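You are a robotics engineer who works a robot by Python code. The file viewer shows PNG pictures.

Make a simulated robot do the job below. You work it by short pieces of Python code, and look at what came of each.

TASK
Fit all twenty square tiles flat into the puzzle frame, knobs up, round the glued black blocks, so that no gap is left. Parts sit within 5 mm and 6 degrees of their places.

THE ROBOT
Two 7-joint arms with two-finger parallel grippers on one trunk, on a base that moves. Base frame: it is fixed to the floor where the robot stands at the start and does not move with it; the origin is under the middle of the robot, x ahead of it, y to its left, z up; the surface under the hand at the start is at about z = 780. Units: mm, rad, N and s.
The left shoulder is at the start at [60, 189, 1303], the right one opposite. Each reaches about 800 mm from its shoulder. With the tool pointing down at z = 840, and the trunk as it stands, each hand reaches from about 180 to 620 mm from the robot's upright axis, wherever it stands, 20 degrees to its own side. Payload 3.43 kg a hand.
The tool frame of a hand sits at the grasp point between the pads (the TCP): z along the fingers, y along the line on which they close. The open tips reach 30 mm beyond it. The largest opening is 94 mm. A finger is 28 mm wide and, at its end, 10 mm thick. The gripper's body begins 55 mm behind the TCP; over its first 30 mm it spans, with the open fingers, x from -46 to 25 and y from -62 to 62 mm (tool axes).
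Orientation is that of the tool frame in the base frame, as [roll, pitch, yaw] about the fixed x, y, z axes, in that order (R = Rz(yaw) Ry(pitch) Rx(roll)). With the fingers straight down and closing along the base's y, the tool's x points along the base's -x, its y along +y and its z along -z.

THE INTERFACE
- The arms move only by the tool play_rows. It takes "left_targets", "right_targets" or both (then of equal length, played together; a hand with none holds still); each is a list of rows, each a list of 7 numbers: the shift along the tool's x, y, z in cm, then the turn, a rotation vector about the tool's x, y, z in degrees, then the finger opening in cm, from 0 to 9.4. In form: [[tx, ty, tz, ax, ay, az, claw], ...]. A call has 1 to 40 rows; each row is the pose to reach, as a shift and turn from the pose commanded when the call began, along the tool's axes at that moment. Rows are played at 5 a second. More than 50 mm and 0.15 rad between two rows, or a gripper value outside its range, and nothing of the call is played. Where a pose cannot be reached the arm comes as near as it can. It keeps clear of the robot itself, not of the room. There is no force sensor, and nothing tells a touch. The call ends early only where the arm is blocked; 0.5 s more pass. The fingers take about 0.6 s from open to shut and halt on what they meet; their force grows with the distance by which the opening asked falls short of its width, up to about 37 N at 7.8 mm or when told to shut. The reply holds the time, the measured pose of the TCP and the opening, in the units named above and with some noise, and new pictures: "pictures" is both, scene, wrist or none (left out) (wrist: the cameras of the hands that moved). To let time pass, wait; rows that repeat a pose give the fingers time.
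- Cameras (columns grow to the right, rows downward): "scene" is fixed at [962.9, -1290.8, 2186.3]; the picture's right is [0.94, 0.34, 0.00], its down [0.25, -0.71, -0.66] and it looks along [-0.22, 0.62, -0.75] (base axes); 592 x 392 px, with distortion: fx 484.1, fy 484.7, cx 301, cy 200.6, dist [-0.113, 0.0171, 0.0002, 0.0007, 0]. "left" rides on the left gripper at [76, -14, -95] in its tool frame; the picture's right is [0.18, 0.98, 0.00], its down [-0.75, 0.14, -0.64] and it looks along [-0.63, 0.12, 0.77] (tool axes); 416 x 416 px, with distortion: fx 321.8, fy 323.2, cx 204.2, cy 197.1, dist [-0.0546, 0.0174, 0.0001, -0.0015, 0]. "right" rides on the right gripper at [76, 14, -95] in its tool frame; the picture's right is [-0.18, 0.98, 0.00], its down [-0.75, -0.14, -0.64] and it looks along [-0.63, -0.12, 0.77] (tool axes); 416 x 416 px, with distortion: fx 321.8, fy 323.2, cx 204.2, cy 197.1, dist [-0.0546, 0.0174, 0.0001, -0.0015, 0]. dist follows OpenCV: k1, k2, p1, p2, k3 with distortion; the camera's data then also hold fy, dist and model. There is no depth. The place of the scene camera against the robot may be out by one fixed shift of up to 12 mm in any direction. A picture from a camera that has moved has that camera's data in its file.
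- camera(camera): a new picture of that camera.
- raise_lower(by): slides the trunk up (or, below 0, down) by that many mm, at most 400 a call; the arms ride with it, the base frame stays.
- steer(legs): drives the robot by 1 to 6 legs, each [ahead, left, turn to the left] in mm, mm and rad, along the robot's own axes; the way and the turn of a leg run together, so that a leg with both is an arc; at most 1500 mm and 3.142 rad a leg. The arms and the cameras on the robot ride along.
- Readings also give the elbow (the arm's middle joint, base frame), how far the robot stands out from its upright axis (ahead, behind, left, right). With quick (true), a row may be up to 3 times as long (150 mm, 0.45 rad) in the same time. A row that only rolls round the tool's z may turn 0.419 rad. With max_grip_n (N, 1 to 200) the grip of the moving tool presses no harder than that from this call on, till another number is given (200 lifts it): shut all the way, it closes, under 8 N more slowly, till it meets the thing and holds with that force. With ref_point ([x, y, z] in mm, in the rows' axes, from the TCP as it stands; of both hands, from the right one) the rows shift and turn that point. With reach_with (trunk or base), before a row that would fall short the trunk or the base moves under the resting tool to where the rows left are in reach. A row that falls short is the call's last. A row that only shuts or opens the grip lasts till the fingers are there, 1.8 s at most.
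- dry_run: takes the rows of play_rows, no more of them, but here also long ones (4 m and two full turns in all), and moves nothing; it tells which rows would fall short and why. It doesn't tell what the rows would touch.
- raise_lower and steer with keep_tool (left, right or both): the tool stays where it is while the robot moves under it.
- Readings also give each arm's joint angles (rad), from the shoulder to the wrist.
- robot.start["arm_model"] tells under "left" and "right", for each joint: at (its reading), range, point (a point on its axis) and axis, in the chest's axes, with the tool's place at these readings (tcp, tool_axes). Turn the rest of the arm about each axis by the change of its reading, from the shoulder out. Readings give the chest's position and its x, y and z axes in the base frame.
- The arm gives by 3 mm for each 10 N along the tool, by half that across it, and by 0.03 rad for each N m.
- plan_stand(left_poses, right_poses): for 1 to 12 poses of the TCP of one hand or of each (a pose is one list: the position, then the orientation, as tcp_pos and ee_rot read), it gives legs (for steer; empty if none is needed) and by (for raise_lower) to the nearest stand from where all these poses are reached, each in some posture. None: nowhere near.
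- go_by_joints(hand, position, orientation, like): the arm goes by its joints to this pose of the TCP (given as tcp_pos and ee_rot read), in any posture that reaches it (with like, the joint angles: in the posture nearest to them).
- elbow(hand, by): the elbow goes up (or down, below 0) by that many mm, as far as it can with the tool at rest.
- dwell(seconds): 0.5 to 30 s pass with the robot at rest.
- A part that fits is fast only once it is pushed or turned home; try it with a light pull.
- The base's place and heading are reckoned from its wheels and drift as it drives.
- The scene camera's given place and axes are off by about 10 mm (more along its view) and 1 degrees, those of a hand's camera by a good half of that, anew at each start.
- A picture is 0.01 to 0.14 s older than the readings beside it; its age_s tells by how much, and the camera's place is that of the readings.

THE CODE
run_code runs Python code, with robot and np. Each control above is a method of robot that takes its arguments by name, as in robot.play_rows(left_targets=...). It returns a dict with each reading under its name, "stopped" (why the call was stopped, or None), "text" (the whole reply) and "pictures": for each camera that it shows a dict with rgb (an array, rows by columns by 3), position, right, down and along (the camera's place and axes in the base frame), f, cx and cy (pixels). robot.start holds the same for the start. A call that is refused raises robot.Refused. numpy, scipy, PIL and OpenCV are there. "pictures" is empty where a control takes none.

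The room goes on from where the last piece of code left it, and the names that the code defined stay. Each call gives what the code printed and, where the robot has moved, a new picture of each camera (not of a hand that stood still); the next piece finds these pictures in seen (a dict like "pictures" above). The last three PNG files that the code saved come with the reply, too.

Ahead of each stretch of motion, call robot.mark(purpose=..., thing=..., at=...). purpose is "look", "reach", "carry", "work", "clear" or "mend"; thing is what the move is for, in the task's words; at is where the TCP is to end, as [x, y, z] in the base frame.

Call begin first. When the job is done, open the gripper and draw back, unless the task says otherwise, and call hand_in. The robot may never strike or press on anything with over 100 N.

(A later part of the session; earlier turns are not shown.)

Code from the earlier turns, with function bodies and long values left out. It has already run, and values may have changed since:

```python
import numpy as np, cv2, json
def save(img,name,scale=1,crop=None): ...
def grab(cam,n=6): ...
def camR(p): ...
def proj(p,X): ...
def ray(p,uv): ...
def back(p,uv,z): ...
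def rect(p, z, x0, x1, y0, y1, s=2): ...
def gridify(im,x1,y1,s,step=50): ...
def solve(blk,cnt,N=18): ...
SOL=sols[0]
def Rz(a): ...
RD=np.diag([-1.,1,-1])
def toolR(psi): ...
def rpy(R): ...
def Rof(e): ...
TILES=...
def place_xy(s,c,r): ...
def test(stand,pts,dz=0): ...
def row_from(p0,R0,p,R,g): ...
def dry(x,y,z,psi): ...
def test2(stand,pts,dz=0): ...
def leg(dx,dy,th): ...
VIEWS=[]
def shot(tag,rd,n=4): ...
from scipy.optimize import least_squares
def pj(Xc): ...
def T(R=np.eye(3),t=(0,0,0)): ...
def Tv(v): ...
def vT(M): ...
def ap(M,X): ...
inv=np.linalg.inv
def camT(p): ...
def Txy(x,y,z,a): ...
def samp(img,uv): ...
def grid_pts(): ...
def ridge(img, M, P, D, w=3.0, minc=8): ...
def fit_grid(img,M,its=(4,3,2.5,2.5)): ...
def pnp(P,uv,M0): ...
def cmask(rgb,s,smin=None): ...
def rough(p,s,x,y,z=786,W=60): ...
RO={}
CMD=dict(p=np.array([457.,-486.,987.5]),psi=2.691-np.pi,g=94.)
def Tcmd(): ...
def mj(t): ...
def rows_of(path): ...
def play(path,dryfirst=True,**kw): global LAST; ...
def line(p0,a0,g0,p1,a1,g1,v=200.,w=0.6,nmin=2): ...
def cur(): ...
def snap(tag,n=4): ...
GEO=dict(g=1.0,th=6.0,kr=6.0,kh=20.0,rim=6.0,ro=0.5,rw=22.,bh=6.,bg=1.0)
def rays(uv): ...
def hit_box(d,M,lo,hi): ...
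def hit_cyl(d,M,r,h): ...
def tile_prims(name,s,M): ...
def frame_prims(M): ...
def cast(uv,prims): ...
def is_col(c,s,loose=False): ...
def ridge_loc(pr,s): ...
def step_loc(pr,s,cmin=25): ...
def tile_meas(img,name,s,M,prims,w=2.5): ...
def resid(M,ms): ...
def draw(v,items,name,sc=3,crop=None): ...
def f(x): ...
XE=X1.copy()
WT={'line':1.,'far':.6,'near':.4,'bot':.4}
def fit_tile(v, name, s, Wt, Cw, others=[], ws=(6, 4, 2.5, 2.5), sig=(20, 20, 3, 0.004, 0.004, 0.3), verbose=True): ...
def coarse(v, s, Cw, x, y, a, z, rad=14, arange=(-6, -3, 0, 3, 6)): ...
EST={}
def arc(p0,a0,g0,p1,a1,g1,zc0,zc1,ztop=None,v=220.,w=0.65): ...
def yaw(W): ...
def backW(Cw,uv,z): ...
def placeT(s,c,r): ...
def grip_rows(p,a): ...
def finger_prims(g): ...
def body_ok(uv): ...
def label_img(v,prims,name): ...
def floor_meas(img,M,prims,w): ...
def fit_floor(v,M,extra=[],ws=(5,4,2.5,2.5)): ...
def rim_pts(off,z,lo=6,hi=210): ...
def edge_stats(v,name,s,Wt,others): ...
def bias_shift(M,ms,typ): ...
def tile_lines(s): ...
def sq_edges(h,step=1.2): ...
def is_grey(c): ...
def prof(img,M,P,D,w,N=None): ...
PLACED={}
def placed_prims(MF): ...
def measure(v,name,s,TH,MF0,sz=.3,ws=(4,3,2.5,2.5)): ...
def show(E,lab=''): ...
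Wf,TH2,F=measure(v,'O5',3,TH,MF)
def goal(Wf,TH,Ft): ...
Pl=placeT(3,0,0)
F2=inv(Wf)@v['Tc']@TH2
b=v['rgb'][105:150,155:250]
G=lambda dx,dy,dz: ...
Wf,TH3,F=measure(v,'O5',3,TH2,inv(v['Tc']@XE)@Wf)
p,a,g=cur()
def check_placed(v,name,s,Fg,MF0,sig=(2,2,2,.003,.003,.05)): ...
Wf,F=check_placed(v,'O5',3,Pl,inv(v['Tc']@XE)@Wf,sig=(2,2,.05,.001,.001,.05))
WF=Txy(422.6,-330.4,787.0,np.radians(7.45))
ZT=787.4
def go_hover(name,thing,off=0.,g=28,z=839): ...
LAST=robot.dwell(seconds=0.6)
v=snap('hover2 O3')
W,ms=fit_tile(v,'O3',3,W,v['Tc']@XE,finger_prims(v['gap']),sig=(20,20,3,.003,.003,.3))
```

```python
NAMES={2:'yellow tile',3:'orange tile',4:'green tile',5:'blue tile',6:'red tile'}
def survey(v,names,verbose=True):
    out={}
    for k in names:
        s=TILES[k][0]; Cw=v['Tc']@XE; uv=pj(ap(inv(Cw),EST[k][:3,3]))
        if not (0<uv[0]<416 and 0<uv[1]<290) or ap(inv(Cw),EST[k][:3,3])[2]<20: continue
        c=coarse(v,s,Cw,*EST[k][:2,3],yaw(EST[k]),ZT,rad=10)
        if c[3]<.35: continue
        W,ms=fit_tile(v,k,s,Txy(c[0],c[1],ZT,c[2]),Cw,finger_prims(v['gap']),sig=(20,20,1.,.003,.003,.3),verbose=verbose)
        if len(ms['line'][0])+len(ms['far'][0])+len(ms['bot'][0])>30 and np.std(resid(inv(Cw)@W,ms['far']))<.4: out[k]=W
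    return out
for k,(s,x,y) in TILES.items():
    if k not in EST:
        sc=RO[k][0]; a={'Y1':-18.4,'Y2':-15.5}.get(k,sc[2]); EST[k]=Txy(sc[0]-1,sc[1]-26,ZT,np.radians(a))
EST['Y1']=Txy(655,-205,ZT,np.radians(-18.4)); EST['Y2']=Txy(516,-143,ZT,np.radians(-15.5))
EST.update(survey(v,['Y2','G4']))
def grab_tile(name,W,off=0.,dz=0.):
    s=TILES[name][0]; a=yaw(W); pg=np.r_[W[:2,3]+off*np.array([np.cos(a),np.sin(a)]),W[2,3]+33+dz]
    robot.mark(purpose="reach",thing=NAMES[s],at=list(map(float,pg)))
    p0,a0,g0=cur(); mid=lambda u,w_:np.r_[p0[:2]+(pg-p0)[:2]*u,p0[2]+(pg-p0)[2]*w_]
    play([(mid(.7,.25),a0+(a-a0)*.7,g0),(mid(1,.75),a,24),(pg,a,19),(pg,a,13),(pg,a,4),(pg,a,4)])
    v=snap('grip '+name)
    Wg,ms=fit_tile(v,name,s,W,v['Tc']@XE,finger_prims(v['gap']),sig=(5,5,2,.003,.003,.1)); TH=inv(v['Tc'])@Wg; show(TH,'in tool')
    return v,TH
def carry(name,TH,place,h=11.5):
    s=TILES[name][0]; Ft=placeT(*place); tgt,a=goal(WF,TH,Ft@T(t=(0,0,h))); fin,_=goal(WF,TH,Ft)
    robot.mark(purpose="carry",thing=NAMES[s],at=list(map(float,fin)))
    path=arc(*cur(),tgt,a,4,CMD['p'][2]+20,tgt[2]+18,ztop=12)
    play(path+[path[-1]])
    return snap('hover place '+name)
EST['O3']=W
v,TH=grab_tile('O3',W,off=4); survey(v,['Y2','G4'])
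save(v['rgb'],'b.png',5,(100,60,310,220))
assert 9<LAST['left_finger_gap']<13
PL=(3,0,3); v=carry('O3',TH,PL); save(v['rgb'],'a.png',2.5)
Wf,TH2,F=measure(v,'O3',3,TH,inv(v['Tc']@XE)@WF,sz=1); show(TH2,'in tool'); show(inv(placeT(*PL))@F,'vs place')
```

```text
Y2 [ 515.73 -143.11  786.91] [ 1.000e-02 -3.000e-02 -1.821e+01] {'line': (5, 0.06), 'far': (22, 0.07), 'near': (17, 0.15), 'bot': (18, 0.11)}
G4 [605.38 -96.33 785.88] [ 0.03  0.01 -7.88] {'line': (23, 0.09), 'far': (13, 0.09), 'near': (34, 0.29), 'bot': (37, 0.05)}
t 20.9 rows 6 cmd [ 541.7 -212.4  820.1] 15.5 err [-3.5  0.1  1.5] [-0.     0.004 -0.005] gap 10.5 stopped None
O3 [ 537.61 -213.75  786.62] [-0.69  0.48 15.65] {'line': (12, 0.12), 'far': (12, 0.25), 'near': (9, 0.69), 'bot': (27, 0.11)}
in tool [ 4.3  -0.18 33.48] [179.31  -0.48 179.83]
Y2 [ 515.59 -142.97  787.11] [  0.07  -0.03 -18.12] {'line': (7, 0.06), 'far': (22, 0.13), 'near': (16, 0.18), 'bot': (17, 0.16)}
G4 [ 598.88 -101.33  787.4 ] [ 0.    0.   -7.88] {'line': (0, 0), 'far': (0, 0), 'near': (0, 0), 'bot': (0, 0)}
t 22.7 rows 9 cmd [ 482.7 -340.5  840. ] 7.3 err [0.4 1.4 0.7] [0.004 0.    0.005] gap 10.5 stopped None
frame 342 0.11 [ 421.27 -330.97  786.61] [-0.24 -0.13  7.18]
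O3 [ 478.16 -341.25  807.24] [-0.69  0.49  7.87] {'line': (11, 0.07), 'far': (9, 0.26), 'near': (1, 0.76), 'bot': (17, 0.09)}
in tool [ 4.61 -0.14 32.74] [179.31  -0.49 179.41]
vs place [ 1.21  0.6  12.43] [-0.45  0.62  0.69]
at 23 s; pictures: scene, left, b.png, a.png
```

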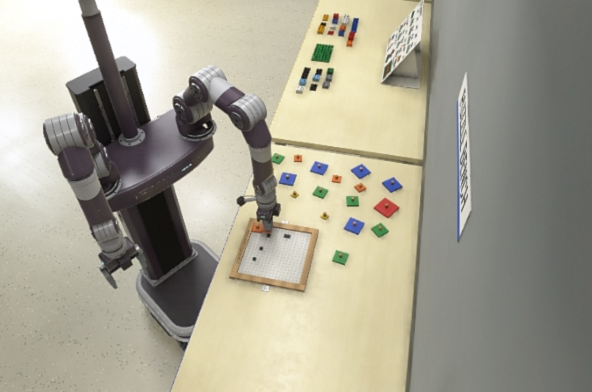

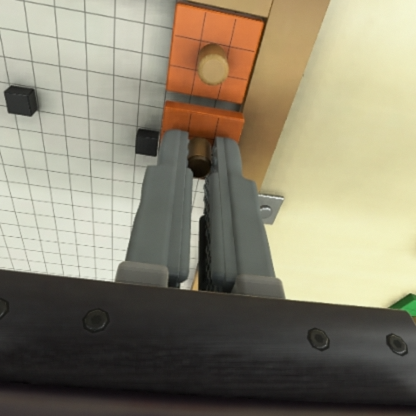

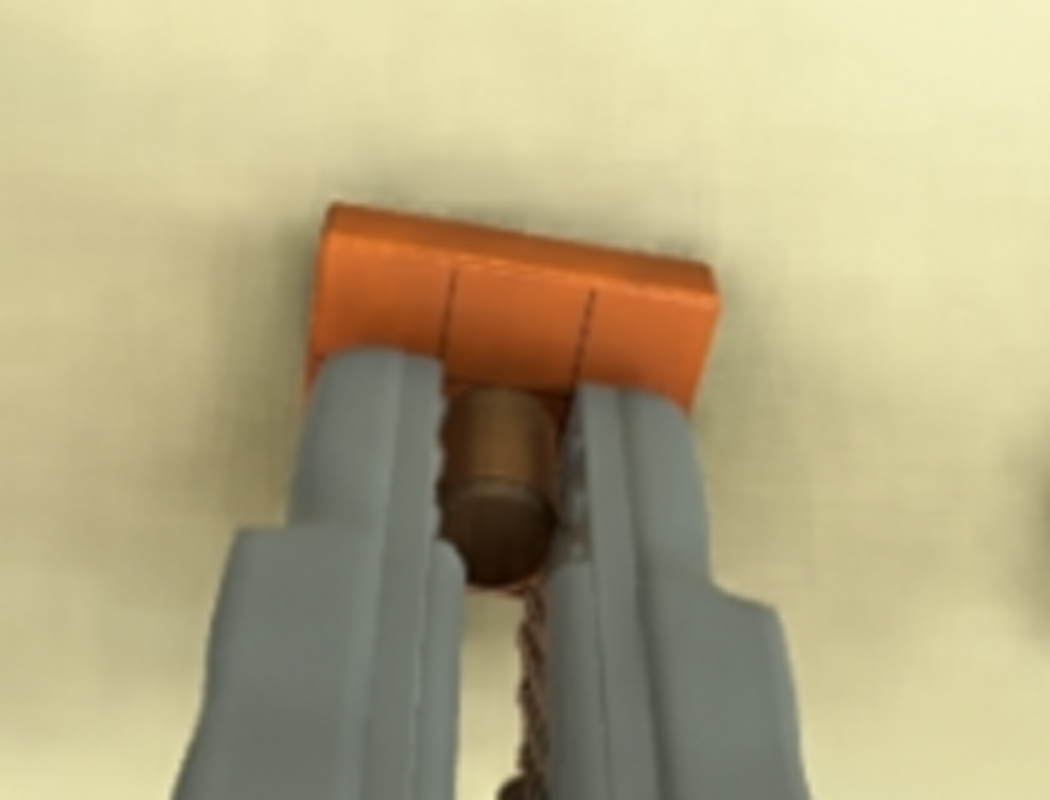

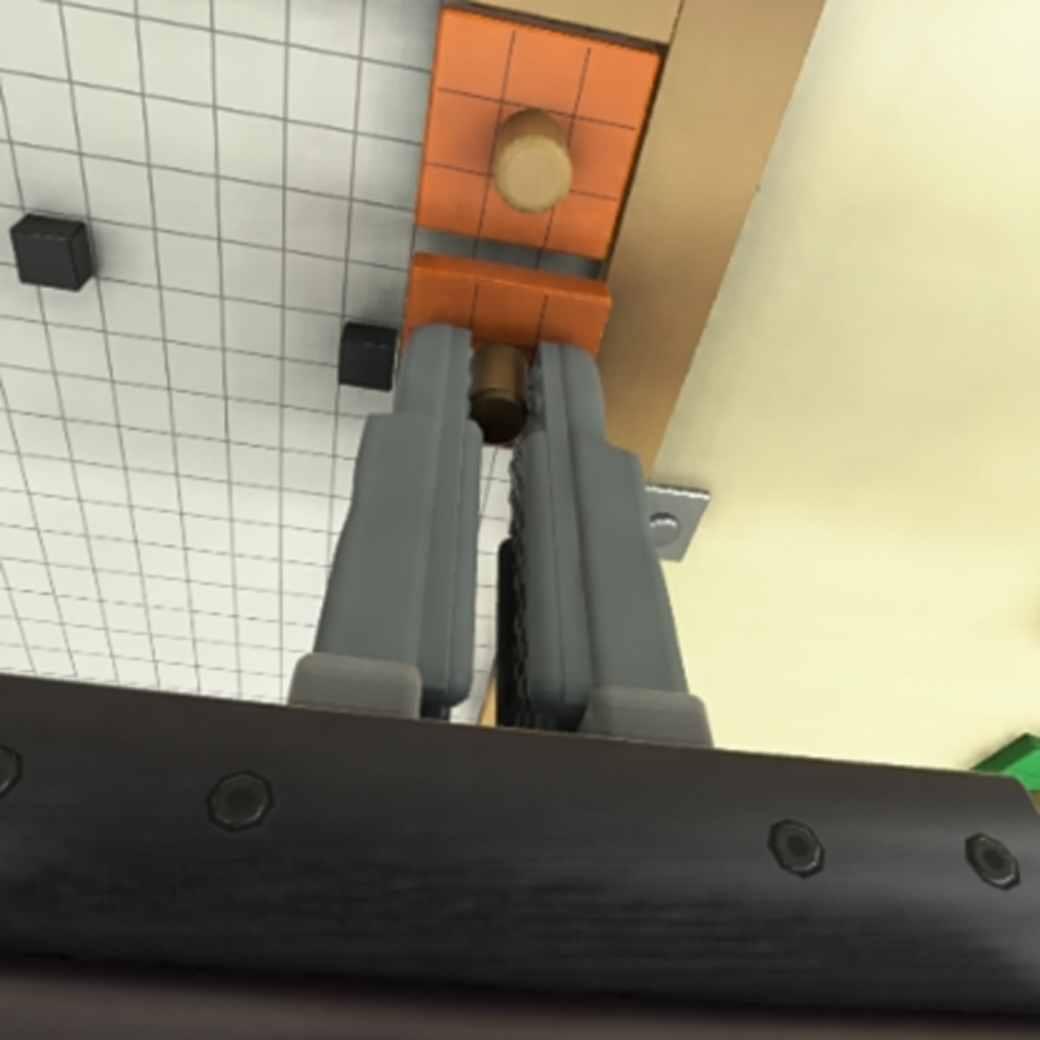

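```python
def inhand(views,name,s,TH0,z0,sz=.4):
    """Pose of the held tile in the tool frame from the closed-finger pictures; z0 comes from the open-finger picture."""
    a0=np.arctan2(TH0[1,0],-TH0[0,0]); base=T(RD@Rz(a0),[TH0[0,3]+(TH0[2,3]-z0)*.55,TH0[1,3],z0]); x=np.zeros(6); sig=np.array([3,1,sz,.003,.004,.05]); Ci=inv(XE)
    for w in (3,2.5,2.5):
        M=Ci@base@Tv(x); MS=[]
        for v in views:
            oth=finger_prims(v['gap'])+((frame_prims(v['MF'])+placed_prims(v['MF'])) if 'MF' in v else [])
            ms=tile_meas(v['rgbf'],name,s,M,tile_prims(name,s,M)+oth,w); MS+=[(k,bias_shift(M,m,k)) for k,m in ms.items() if k!='near']
        f=lambda x:np.r_[np.concatenate([resid(Ci@base@Tv(x),m)*WT[k] for k,m in MS])/.22,x/sig]
        x=least_squares(f,x,loss='soft_l1',f_scale=1.5,x_scale=[1,1,1,.01,.01,.01]).x
    TH=base@Tv(x); print('in hand',np.round(TH[:3,3],2),np.round(np.degrees(x[3:5]),2),'yaw',round(np.degrees(a0+x[5]),2),'z0',round(z0,2),[(k,len(m[0]),round(float(np.sqrt(np.mean(resid(Ci@TH,m)**2))),2)) for k,m in MS if len(m[0])])
    return TH
def slip(v,name,s,TH):
    M=inv(XE)@TH; m=tile_meas(v['rgbf'],name,s,M,tile_prims(name,s,M)+finger_prims(v['gap']),2.5)['line']
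    return len(m[0]),round(float(np.sqrt(np.mean(resid(M,m)**2))),2) if len(m[0]) else None
def frame_fit(v,Wf0,held=None,ws=(4,3,2.5,2.5),skip=None):
    """Frame pose from the floor grid and from the lines of the tiles already laid."""
    M=inv(v['Tc']@XE)@Wf0; ex=finger_prims(v['gap'])+(tile_prims(held[0],held[1],inv(XE)@held[2]) if held else [])
    for w in ws:
        prims=frame_prims(M)+placed_prims(M)+ex; ms=floor_meas(v['rgbf'],M,prims,w)
        q=least_squares(lambda x:resid(M@Tv(x),ms),np.zeros(6),loss='soft_l1',f_scale=.2,x_scale=[1,1,1,.01,.01,.01]); M=M@Tv(q.x)
    v['MF']=M; Wf=v['Tc']@XE@M; print('frame',len(ms[0]),round(resid(M,ms).std(),2),np.round(Wf[:3,3],2),np.round(np.degrees(rpy(Wf[:3,:3])),2))
    return Wf
def refit_placed(v,held=None,update=True):
    M=v['MF']; ex=finger_prims(v['gap'])+(tile_prims(held[0],held[1],inv(XE)@held[2]) if held else [])
    for k,(s,F) in list(PLACED.items()):
        prims=frame_prims(M)+placed_prims(M)+ex; x=np.zeros(3); Ff=lambda x:F@Txy(x[0],x[1],0,x[2])
        for w in (3.5,2.5):
            m=tile_meas(v['rgbf'],k,s,M@Ff(x),prims,w)['line']
            if len(m[0])<8: break
            x=least_squares(lambda x:np.r_[resid(M@Ff(x),m)/.15,x/[1,1,.03]],x,loss='soft_l1',f_scale=1.5,x_scale=[1,1,.01]).x
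        else:
            nx=(abs((m[0][:,0]/12+s/2+.5)%1-.5)<.01).sum(); ny=len(m[0])-nx; dist=np.linalg.norm(inv(M)[:3,3]-F[:3,3])
            E=inv(placeT(*WHERE[k]))@Ff(x); good=min(nx,ny)>=4 and dist<200
            print('  laid',k,WHERE[k],np.round(E[:2,3],2),round(np.degrees(yaw(E)),2),'n',nx,ny,'rms',round(float(np.std(resid(M@Ff(x),m))),2),'d',int(dist),'' if good else '(not used)')
            if update and good: PLACED[k]=(s,Ff(x))
WHERE={'O5':(3,0,0)}; PLACED['O5']=(3,Txy(*PLACED['O5'][1][:2,3],8,yaw(PLACED['O5'][1])))
TH=inhand(VIEWS[-2:],'O3',3,TH,32.95)
refit_placed(v,('O3',3,TH))
Pl=placeT(*PL); show(inv(Pl)@inv(Wf)@v['Tc']@TH,'vs place')
def lower(name,pts):
    global Wf
    s=TILES[name][0]
    play([goal(Wf,TH,Pl@T(t=p))+(4,) for p in pts]); v=snap('low '+name)
    Wf=frame_fit(v,Wf,(name,s,TH)); E=inv(Pl)@inv(Wf)@v['Tc']@TH; show(E,'vs place'); print('slip',slip(v,name,s,TH)); return v,E
v,E=lower('O3',[(1.3,-.15,10.5),(1.3,-.15,7.5),(1.3,-.15,4),(.3,-.15,1.2)]); save(v['rgb'],'a.png',5,(100,20,310,200))
```

```text
in hand [ 4.44 -0.1  33.15] [-0.06 -0.02] yaw 0.61 z0 32.95 [('line', 12, 0.09), ('far', 12, 0.37), ('bot', 27, 0.12), ('line', 12, 0.1), ('far', 9, 0.35), ('bot', 15, 0.12)]
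  laid O5 (3, 0, 0) [ 0.45 -0.11] -0.2 n 23 22 rms 0.07 d 145 
vs place [ 1.38  0.64 12.02] [0.18 0.11 0.71]
t 24.0 rows 4 cmd [ 481.8 -341.5  829.2] 6.6 err [-0.6  0.4 -0.1] [ 0.007  0.004 -0.001] gap 10.5 stopped None
frame 287 0.11 [ 422.6  -330.54  786.42] [-0.41 -0.27  7.52]
vs place [-1.16 -0.74  1.2 ] [ 0.35  0.26 -0.33]
slip (12, 0.58)
at 24 s; pictures: scene, left, a.png
```

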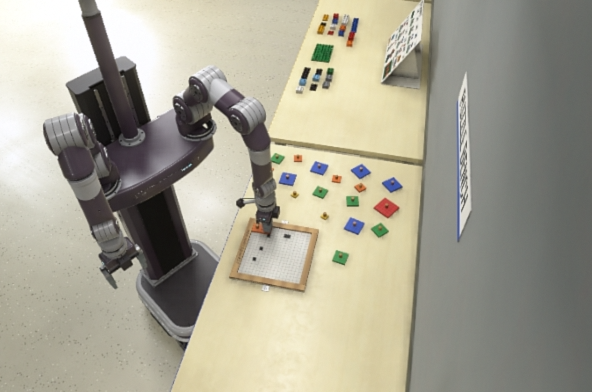

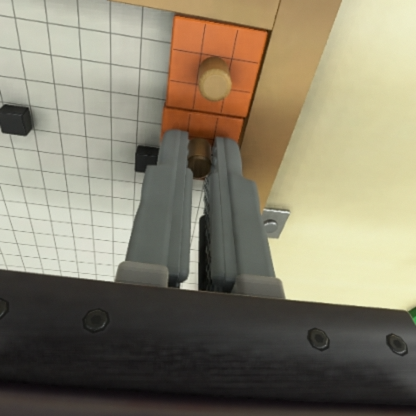

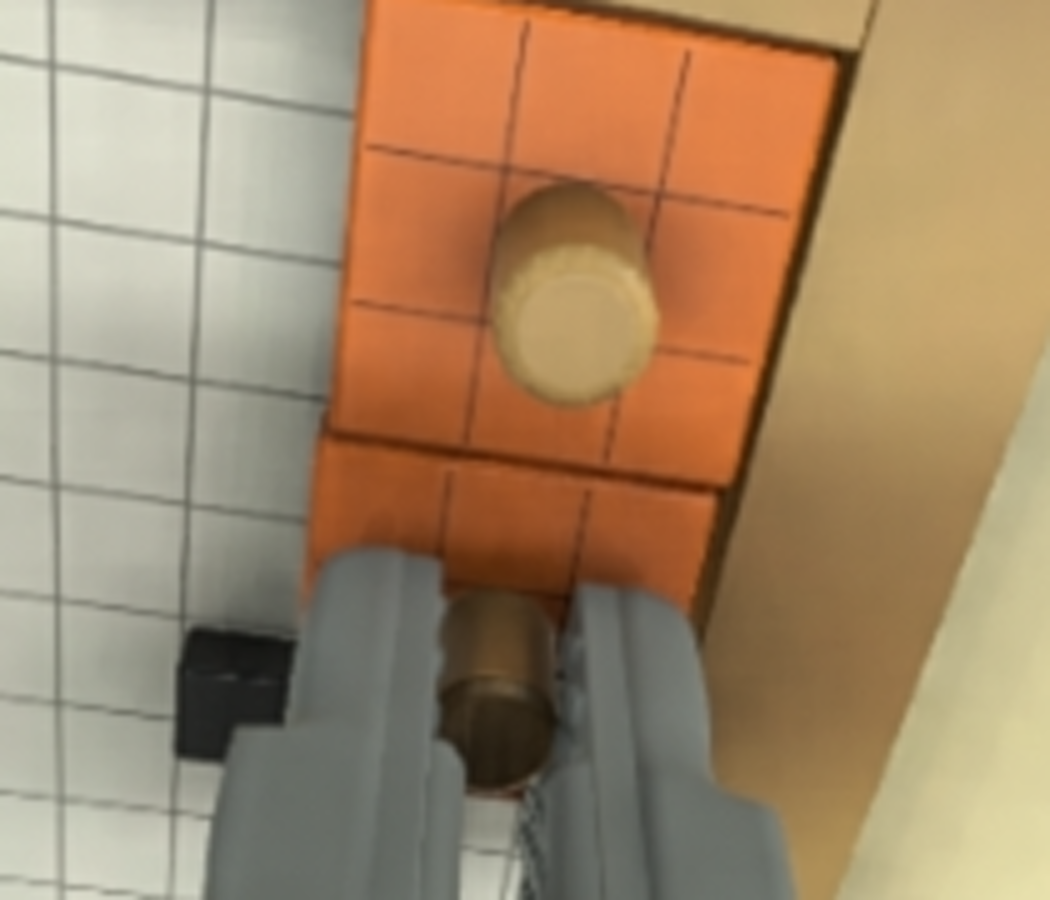

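```python
refit_placed(v,('O3',3,TH))
M=inv(XE)@TH; m=tile_meas(v['rgbf'],'O3',3,M,tile_prims('O3',3,M)+finger_prims(v['gap']),2.5)['line']
print(np.round(np.c_[m[0][:,:2],resid(M,m),m[2]],2))
a=VIEWS[-2]['rgb'][95:185,150:255];b=v['rgb'][95:185,150:255]; save(np.concatenate([a,b],1),'b.png',7)
print([ (w['tag'],np.round(w['q'],3),w['chest']) for w in VIEWS[-4:]])
```

```text
laid O5 (3, 0, 0) [-0.24 -0.19] 0.7 n 23 21 rms 0.08 d 135 
[[-15.6   -6.    -0.79  -0.99  -0.16]
 [-14.16  -6.    -0.63  -0.99  -0.16]
 [-12.72  -6.    -0.68  -0.99  -0.16]
 [-11.28  -6.    -0.5   -0.99  -0.16]
 [ -9.84  -6.    -0.44  -0.99  -0.16]
 [ -8.4   -6.    -0.12  -0.99  -0.16]
 [-15.6    6.    -0.8   -0.98  -0.22]
 [-14.16   6.    -0.73  -0.98  -0.22]
 [-12.72   6.    -0.67  -0.98  -0.22]
 [-11.28   6.    -0.5   -0.98  -0.22]
 [ -9.84   6.    -0.41  -0.98  -0.22]
 [ -8.4    6.    -0.36  -0.98  -0.22]]
[('hover2 O3', array([ 0.515,  0.826,  0.63 ,  1.581, -0.049,  0.103,  0.251]), [59.1, -379.8, 1218.7]), ('grip O3', array([0.52 , 0.897, 0.618, 1.532, 0.019, 0.098, 0.178]), [59.2, -379.8, 1218.7]), ('hover place O3', array([ 0.101,  0.681,  0.838,  1.581, -0.065,  0.042,  0.546]), [58.9, -378.5, 1216.9]), ('low O3', array([ 0.093,  0.684,  0.901,  1.511, -0.079,  0.051,  0.552]), [58.9, -378.4, 1216.8])]
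at 24 s; pictures: b.png
```

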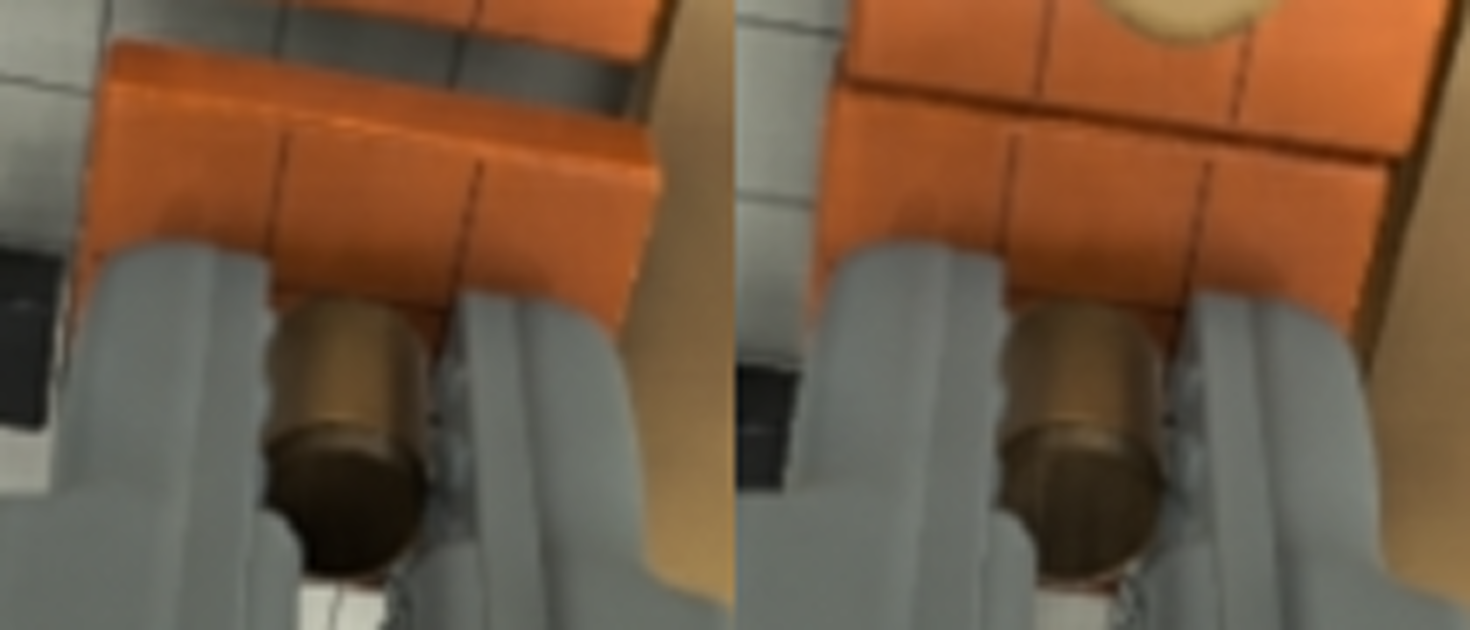

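```python
def block_stats(w,c,r):
    M=w['MF']@T(t=(r*12+6,-c*12-6,0)); cam=inv(M)[:3,3]
    for z in (0,GEO['bh']):
        P,D,N=sq_edges(5.5,.8); P[:,2]=z; face=((cam-P)*N).sum(1)>0
        uv,n,ss,pr,ok=prof(w['rgbf'],M,P,D,3.5,N); off,g,a,b=step_loc(pr,ss); ok&=g&(face if z==0 else ~face)&(a.mean(1)<70)&(b.mean(1)>120)&(cast(uv,finger_prims(w['gap']))[0]=='table')
        for nn in np.unique(np.round(N),axis=0):
            q=ok&(np.round(N)==nn).all(1)
            if q.sum()>2:
                Q=backW(inv(M),uv[q]+n[q]*off[q,None],z); d=P[q]-cam
                print(w['tag'],(c,r),'z',z,nn,q.sum(),'half',np.round(np.median(Q@nn),2),'tan',np.round(np.median(d@nn/-d[:,2]),2))
for w in VIEWS:
    if 'MF' in w and w['tag'] in ('hover place O5','open O5','hover place O3','low O3'):
        for c,r in ((8,4),(3,5)): block_stats(w,c,r)
w=VIEWS[-2]; M=w['MF']@T(t=(66,-42,0)); P,D,N=sq_edges(5.5,.8); P2,_,_=sq_edges(6,.8)
draw(w,[(pj(ap(M,P)),(255,0,0)),(pj(ap(M,P+[0,0,8])),(0,255,0))],'a.png',16,(125,115,175,170))
M=w['MF']@T(t=(54,-102,0)); draw(w,[(pj(ap(M,P)),(255,0,0)),(pj(ap(M,P+[0,0,8])),(0,255,0))],'b.png',16,(0,75,50,130))
```

```text
hover place O5 (8, 4) z 8.0 [-0. -1.  0.] 10 half 4.9 tan 0.54
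hover place O5 (8, 4) z 8.0 [1. 0. 0.] 10 half 4.82 tan 0.88
hover place O5 (3, 5) z 8.0 [-0. -1.  0.] 5 half 5.28 tan 0.12
open O5 (8, 4) z 0 [-1.  0.  0.] 4 half 5.25 tan -0.84
open O5 (8, 4) z 8.0 [-0. -1.  0.] 10 half 4.81 tan 0.62
open O5 (8, 4) z 8.0 [1. 0. 0.] 10 half 4.81 tan 0.98
hover place O3 (8, 4) z 8.0 [-0. -1.  0.] 4 half 4.94 tan 0.55
hover place O3 (8, 4) z 8.0 [1. 0. 0.] 10 half 5.08 tan 0.58
hover place O3 (3, 5) z 8.0 [-0. -1.  0.] 10 half 5.36 tan 0.12
hover place O3 (3, 5) z 8.0 [1. 0. 0.] 5 half 4.94 tan 0.67
low O3 (8, 4) z 8.0 [1. 0. 0.] 10 half 5.04 tan 0.65
low O3 (3, 5) z 8.0 [-0. -1.  0.] 10 half 5.31 tan 0.13
at 24 s; pictures: a.png, b.png
```

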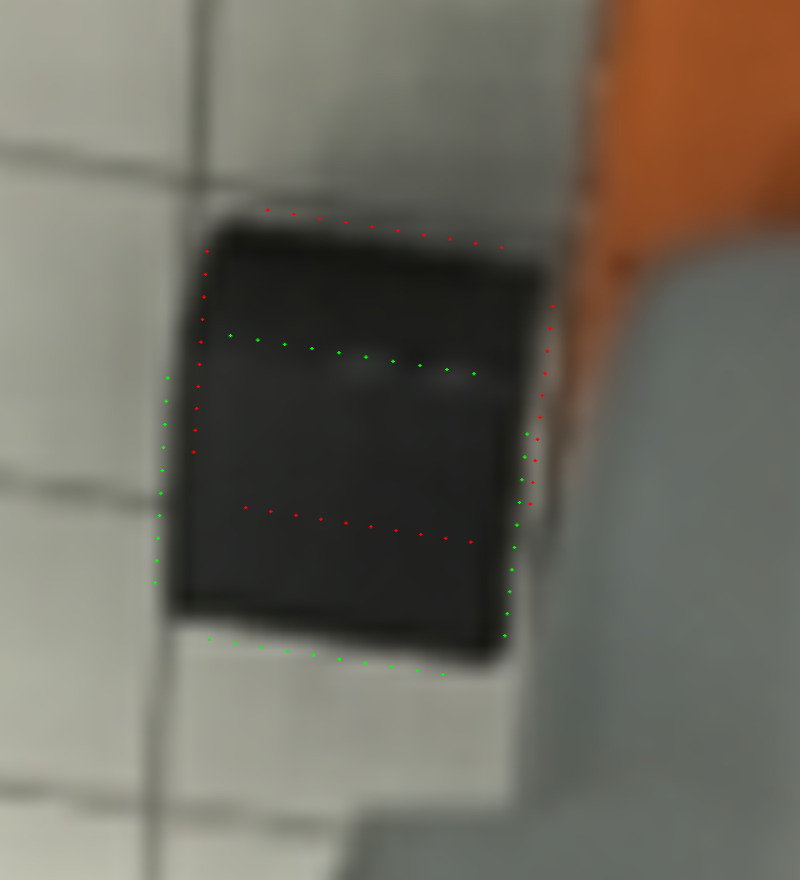

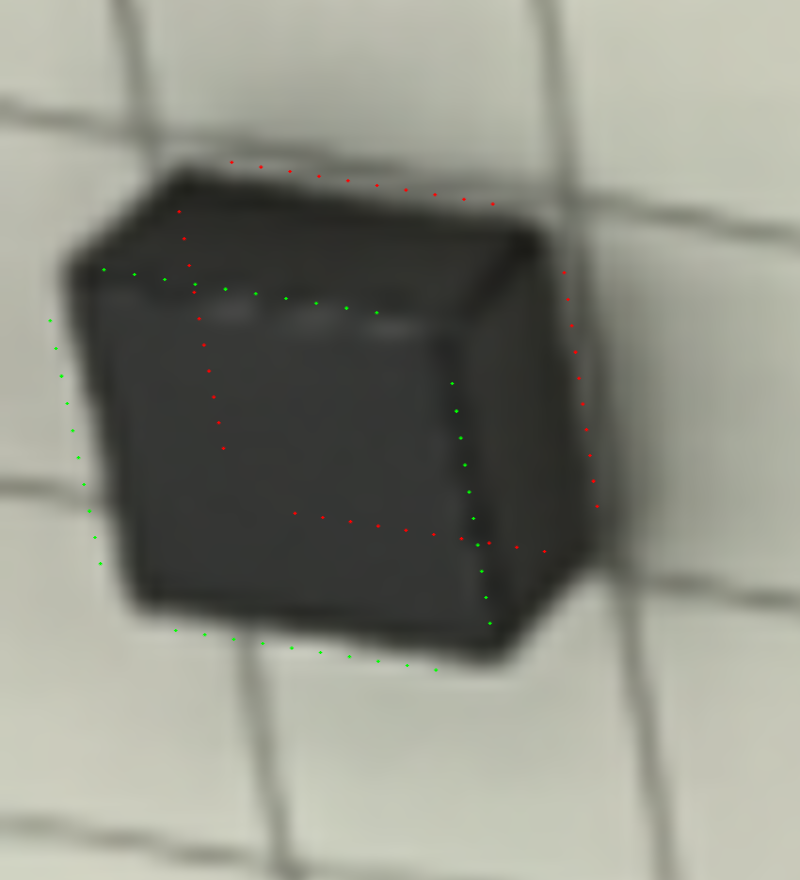

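```python
def reyaw(v,name,s,TH):
    x=np.zeros(3); Ci=inv(XE); Tf=lambda x:TH@Txy(x[0],x[1],0,x[2])
    for w in (3.5,2.5):
        M=Ci@Tf(x); m=tile_meas(v['rgbf'],name,s,M,tile_prims(name,s,M)+finger_prims(v['gap']),w)['line']
        if len(m[0])<3: return TH
        x=least_squares(lambda x:np.r_[resid(Ci@Tf(x),m)/.15,x/[.1,.05,.03]],x,loss='soft_l1',f_scale=1.5,x_scale=[1,1,.01]).x
    print('in-hand change',np.round(x[:2],2),round(np.degrees(x[2]),2),'rms',round(float(np.sqrt(np.mean(resid(Ci@Tf(x),m)**2))),2)); return Tf(x)
def release(name,dx=0.,dy=0.,da=0.,dz=-.3):
    global Wf
    s=TILES[name][0]; Ft=Pl@Txy(dx,dy,0,np.radians(da)); p0,a0,_=cur()
    p,a=goal(Wf,TH,Ft@T(t=(0,0,dz)))
    play([(np.r_[p[:2],p0[2]+(p[2]-p0[2])*.4],a,4),(p,a,4),(p,a,4)]+[(p,a,13),(p,a,24)])
    robot.mark(purpose="clear",thing=NAMES[s],at=[float(p[0]),float(p[1]),float(p[2]+25)])
    v=snap('open '+name); PLACED[name]=(s,Ft); WHERE[name]=PL
    Wf=frame_fit(v,Wf); refit_placed(v)
    M=v['MF']; old=dict(WT); WT.update(near=.02,far=.1,bot=.1)
    oth=[q for k,(s_,F) in PLACED.items() if k!=name for q in tile_prims(k,s_,M@F)]
    F,ms=fit_tile(v,name,s,PLACED[name][1],inv(M),finger_prims(v['gap'])+frame_prims(M)+oth,ws=(3,2.5),sig=(2,2,2,.02,.02,.05),verbose=False); WT.update(old)
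    show(inv(Pl)@F,'free fit vs place'); return v
TH=reyaw(v,'O3',3,TH)
v=release('O3',0,-.1); save(v['rgb'],'a.png',5,(100,20,310,200))
```

```text
in-hand change [-0.    0.01] 1.25 rms 0.06
t 25.2 rows 5 cmd [ 482.9 -340.8  827.7] 5.7 err [-0.9  0.  -0.5] [ 0.003  0.001 -0.001] gap 23.8 stopped None
frame 284 0.11 [ 422.8  -330.34  786.84] [-0.24 -0.27  7.54]
  laid O5 (3, 0, 0) [-0.22 -0.2 ] 0.61 n 23 20 rms 0.07 d 133 
  laid O3 (3, 0, 3) [ 0.26 -0.6 ] -0.12 n 5 14 rms 0.06 d 148 
free fit vs place [ 0.07 -0.62  0.32] [ 0.18  0.09 -0.07]
at 25 s; pictures: scene, left, a.png
```

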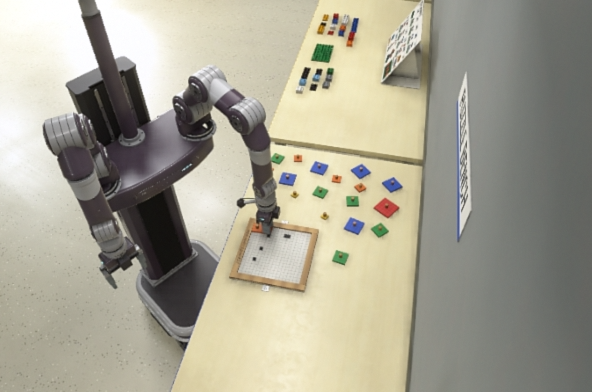

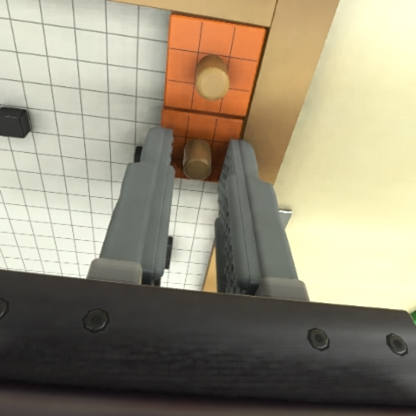

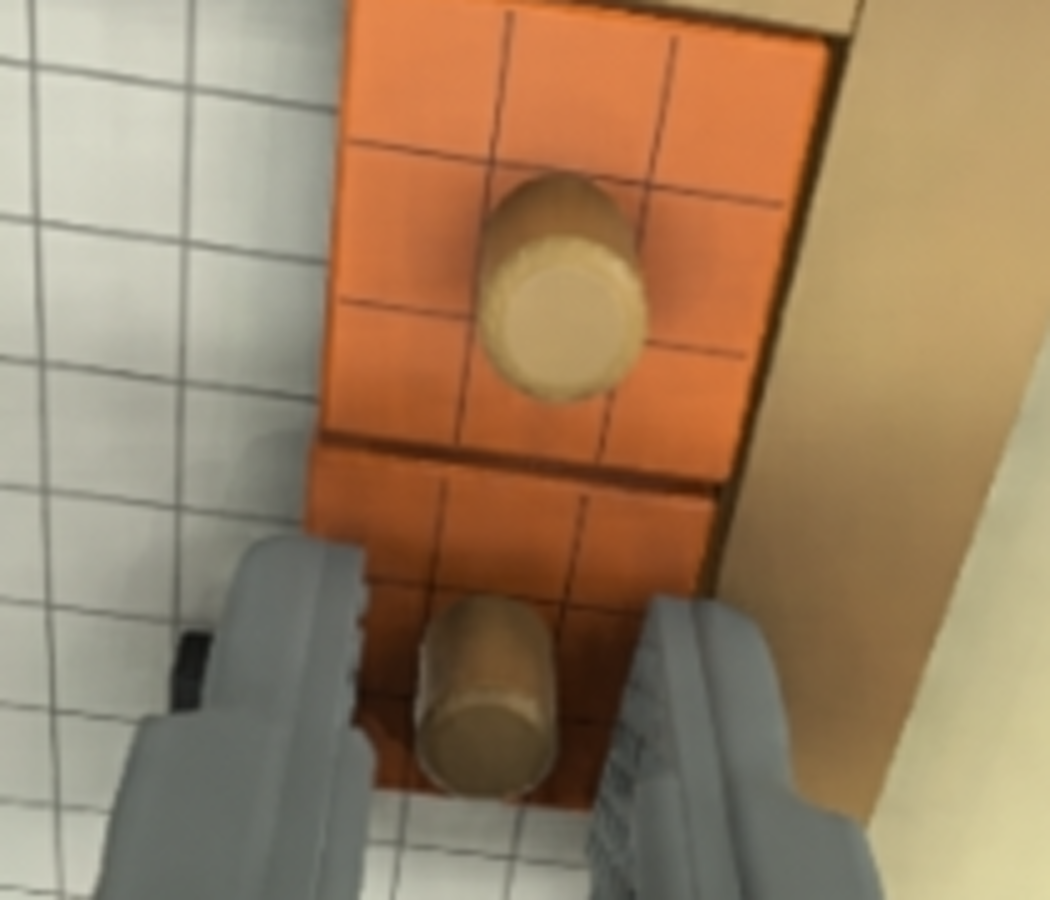

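```python
WF=Txy(422.7,-330.4,786.8,np.radians(7.53)); ZT=787.2
def carry(name,TH,place,h=10.5,dx=0.,dy=0.):
    s=TILES[name][0]; Ft=placeT(*place); G=lambda z:goal(WF,TH,Ft@T(t=(dx,dy,z))); fin,a=G(0)
    robot.mark(purpose="carry",thing=NAMES[s],at=list(map(float,fin)))
    path=arc(*cur(),G(h+6)[0],a,4,CMD['p'][2]+20,G(28)[0][2],ztop=12)
    play(path+[(G(h+z)[0],a,4) for z in (3.6,1.5,0)])
    return snap('hover place '+name)
def find(v,name):
    s=TILES[name][0]; Cw=v['Tc']@XE; E=EST[name]
    c=coarse(v,s,Cw,*E[:2,3],yaw(E),ZT,rad=14); print('coarse',np.round(c,2))
    assert c[3]>.4,'tile not found'
    W=Txy(c[0],c[1],ZT,c[2])
    for i in range(2): W,ms=fit_tile(v,name,s,Txy(*W[:2,3],ZT,yaw(W)),Cw,finger_prims(v['gap']),sig=(20,20,2,.002,.002,.3),verbose=i==1,ws=(6,4,2.5,2.5) if i==0 else (3,2.5))
    assert len(ms['far'][0])>10 and np.std(resid(inv(Cw)@W,ms['far']))<.45,'poor fit'
    return Txy(*W[:3,3],yaw(W))
def left_tiles(): return [k for k in TILES if k not in PLACED]
def fetch(name,place,dx=0.,dy=0.,off=None,h=10.5):
    global v,TH,Wf,Pl,PL,CUR
    s=TILES[name][0]; assert s==place[0] and place in SOL and place not in WHERE.values(); off={2:5,3:4}.get(s,0) if off is None else off
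    v=go_hover(name,NAMES[s],off=off); W=find(v,name); EST[name]=W
    for k,Wk in survey(v,[k for k in left_tiles() if k!=name],False).items(): EST[k]=Txy(*Wk[:2,3],ZT,yaw(Wk))
    v,TH=grab_tile(name,W,off=off); assert 9<LAST['left_finger_gap']<13
    CUR=name; PL=place; Pl=placeT(*place); vg=v
    TH=inhand([vg],name,s,TH,33.,.6)
    v=carry(name,TH,place,h,dx,dy); Wf=frame_fit(v,WF,(name,s,TH),ws=(6,4,3,2.5))
    TH=inhand([vg,v],name,s,TH,33.,.6); refit_placed(v,(name,s,TH))
    E=inv(Pl)@inv(Wf)@v['Tc']@TH; show(E,'vs place'); save(v['rgb'],'a.png',2.5,(0,0,416,300))
fetch('B5',(5,3,0),.25,-.3)
```

```text
t 27.7 rows 10 cmd [457.3 -74.2 838.8] 5.6 err [-1.1  0.9  2.7] [ 0.003  0.001 -0.001] gap 27.8 stopped None
coarse [ 4.5528e+02 -7.2700e+01  1.0000e-01  6.7000e-01]
B5 [457.97 -71.68 785.14] [-0.15 -0.26  5.7 ] {'line': (147, 0.11), 'far': (68, 0.09), 'near': (26, 0.15), 'bot': (47, 0.18)}
t 29.7 rows 6 cmd [458.  -71.7 818.1] 5.7 err [-2.9  0.6  1.5] [ 0.004  0.    -0.003] gap 10.6 stopped None
B5 [459.22 -71.75 785.93] [-0.05 -0.07  5.9 ] {'line': (73, 0.11), 'far': (73, 0.09), 'near': (26, 0.15), 'bot': (47, 0.18)}
in tool [-1.24 -0.2  32.21] [1.7995e+02 7.0000e-02 1.7981e+02]
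in hand [-1.24 -0.19 32.22] [-0.05 -0.07] yaw 0.19 z0 33.0 [('line', 73, 0.11), ('far', 73, 0.09), ('bot', 47, 0.18)]
t 33.0 rows 15 cmd [ 460.1 -392.1  837.5] 7.3 err [-0.4 -1.3  0.3] [ 0.001  0.002 -0.004] gap 10.6 stopped None
frame 260 0.12 [ 422.18 -329.98  787.09] [-0.1  -0.19  7.65]
in hand [-1.26 -0.19 32.16] [-0.02 -0.06] yaw 0.21 z0 33.0 [('line', 73, 0.14), ('far', 73, 0.09), ('bot', 47, 0.12), ('line', 72, 0.12), ('far', 45, 0.14), ('bot', 17, 0.23)]
  laid O5 (3, 0, 0) [-0.34 -0.16] 0.58 n 15 18 rms 0.09 d 164 
  laid O3 (3, 0, 3) [ 0.21 -0.55] -0.16 n 10 12 rms 0.11 d 182 
vs place [ 0.64 -0.87 10.05] [ 0.07  0.14 -0.1 ]
at 33 s; pictures: scene, left, a.png
```

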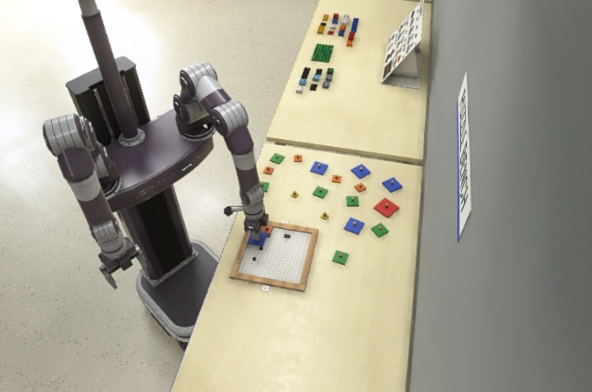

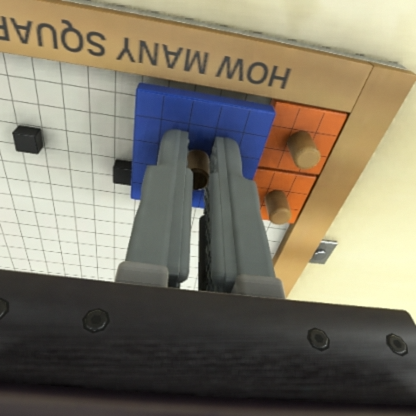

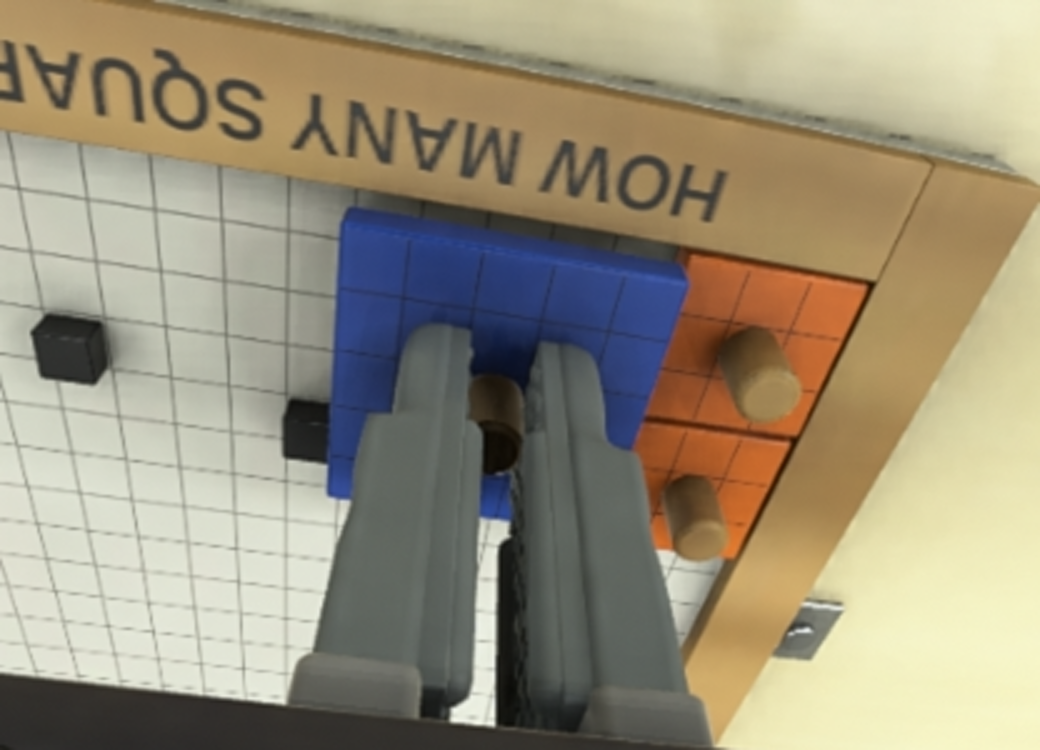

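```python
HIST=[]
def lower(pts,da=0.):
    global Wf,v
    name=CUR; s=TILES[name][0]; E0=inv(Pl)@inv(Wf)@Tcmd()@TH
    play([goal(Wf,TH,Pl@Txy(*p,np.radians(da)))+(4,) for p in pts]); v=snap('low '+name)
    Wf=frame_fit(v,Wf,(name,s,TH)); E=inv(Pl)@inv(Wf)@v['Tc']@TH; show(E,'vs place'); print('slip',slip(v,name,s,TH))
    HIST.append((name,E0[:3,3],np.array(pts[-1]),E[:3,3])); save(v['rgb'],'a.png',4,(70,30,330,230)); return E
E=lower([(.3,-.1,9.3),(.3,-.1,8.6)])
```

```text
t 33.5 rows 2 cmd [ 459.7 -391.4  836.1] 7.4 err [-0.8  0.4  0.3] [ 0.001  0.002 -0.005] gap 10.6 stopped None
frame 259 0.11 [ 422.37 -329.35  786.29] [-0.14 -0.19  7.73]
vs place [-0.06 -0.75  9.36] [ 0.11  0.13 -0.08]
slip (73, 0.12)
at 34 s; pictures: scene, a.png
```

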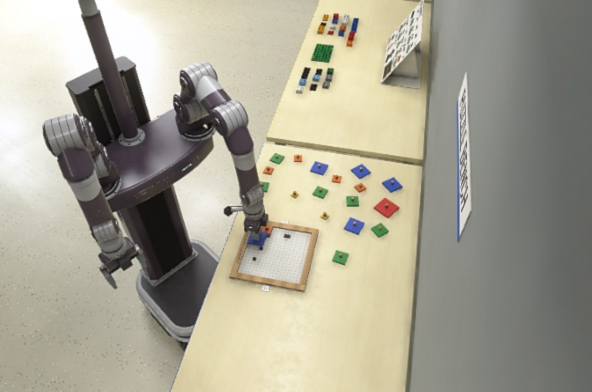

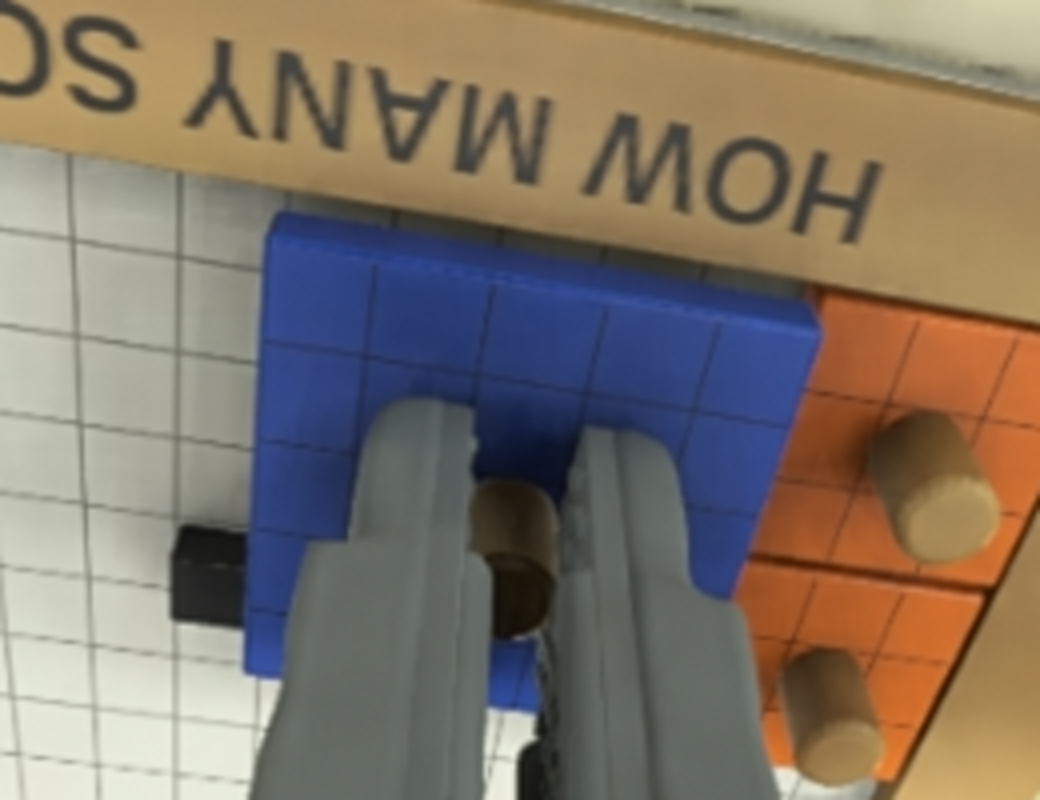

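```python
E=lower([(.3,-.2,8.6),(.3,-.2,7.2),(.3,-.2,5.)])
```

```text
t 34.5 rows 3 cmd [ 460.  -390.8  831.7] 7.5 err [-0.2 -1.3 -0.8] [0.003 0.004 0.001] gap 10.6 stopped None
frame 226 0.11 [ 422.37 -329.39  786.92] [-0.17 -0.27  7.32]
vs place [0.79 0.05 4.28] [0.15 0.21 0.41]
slip (73, 0.12)
at 35 s; pictures: scene, left, a.png
```

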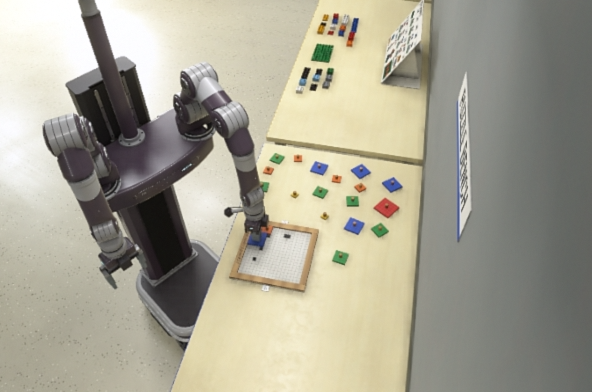

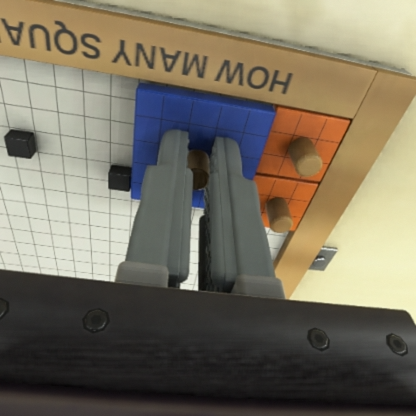

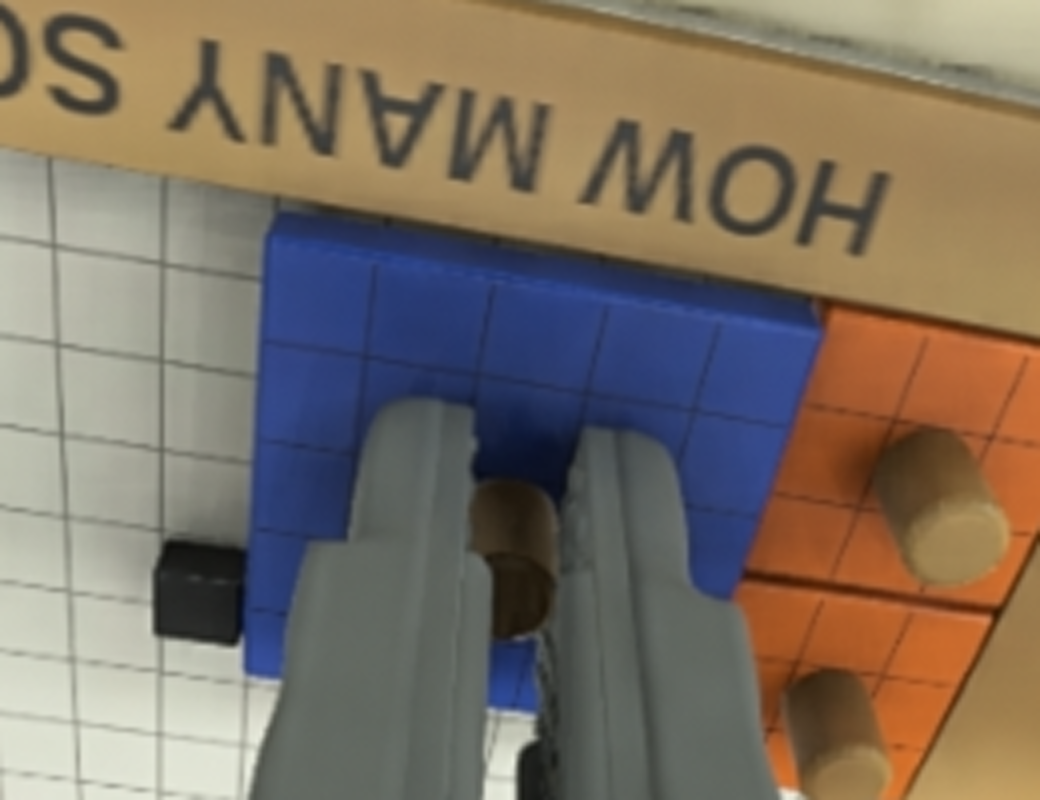

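```python
def release(dx=0.,dy=0.,da=0.,dz=-.4):
    global Wf,v
    name=CUR; s=TILES[name][0]; Ft=Pl@Txy(dx,dy,0,np.radians(da)); p0,a0,_=cur()
    p,a=goal(Wf,TH,Ft@T(t=(0,0,dz))); H=p0[2]-p[2]
    path=[(np.r_[p[:2],p[2]+H*u],a,4) for u in ((.6,.25) if H>3 else (.4,))]
    play(path+[(p,a,4),(p,a,8),(p,a,14),(p,a,24)])
    robot.mark(purpose="clear",thing=NAMES[s],at=[float(p[0]),float(p[1]),float(p[2]+25)])
    v=snap('open '+name); PLACED[name]=(s,Ft); WHERE[name]=PL
    Wf=frame_fit(v,Wf); refit_placed(v)
    M=v['MF']; old=dict(WT); WT.update(near=.02,far=.1,bot=.1)
    oth=[q for k,(s_,F) in PLACED.items() if k!=name for q in tile_prims(k,s_,M@F)]
    F,ms=fit_tile(v,name,s,PLACED[name][1],inv(M),finger_prims(v['gap'])+frame_prims(M)+oth,ws=(3,2.5),sig=(2,2,2,.02,.02,.05),verbose=False); WT.update(old)
    show(inv(Pl)@F,'free fit vs place'); save(v['rgb'],'a.png',2.5,(0,0,416,300))
release(.2,-.1,.1)
```

```text
t 36.2 rows 6 cmd [ 459.4 -391.1  827. ] 7.2 err [-2.5 -0.   1. ] [-0.006  0.001 -0.002] gap 23.8 stopped None
frame 231 0.1 [ 423.05 -329.87  786.27] [ 0.16 -0.26  7.54]
  laid O5 (3, 0, 0) [-0.3  -0.02] 0.37 n 15 18 rms 0.07 d 156 
  laid O3 (3, 0, 3) [0.3  0.17] 0.12 n 9 7 rms 0.11 d 175 
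  laid B5 (5, 3, 0) [-0.3  -0.11] -0.25 n 36 50 rms 0.1 d 151 
free fit vs place [-0.37 -0.12  0.14] [-0.1   0.03 -0.26]
at 36 s; pictures: scene, left, a.png
```

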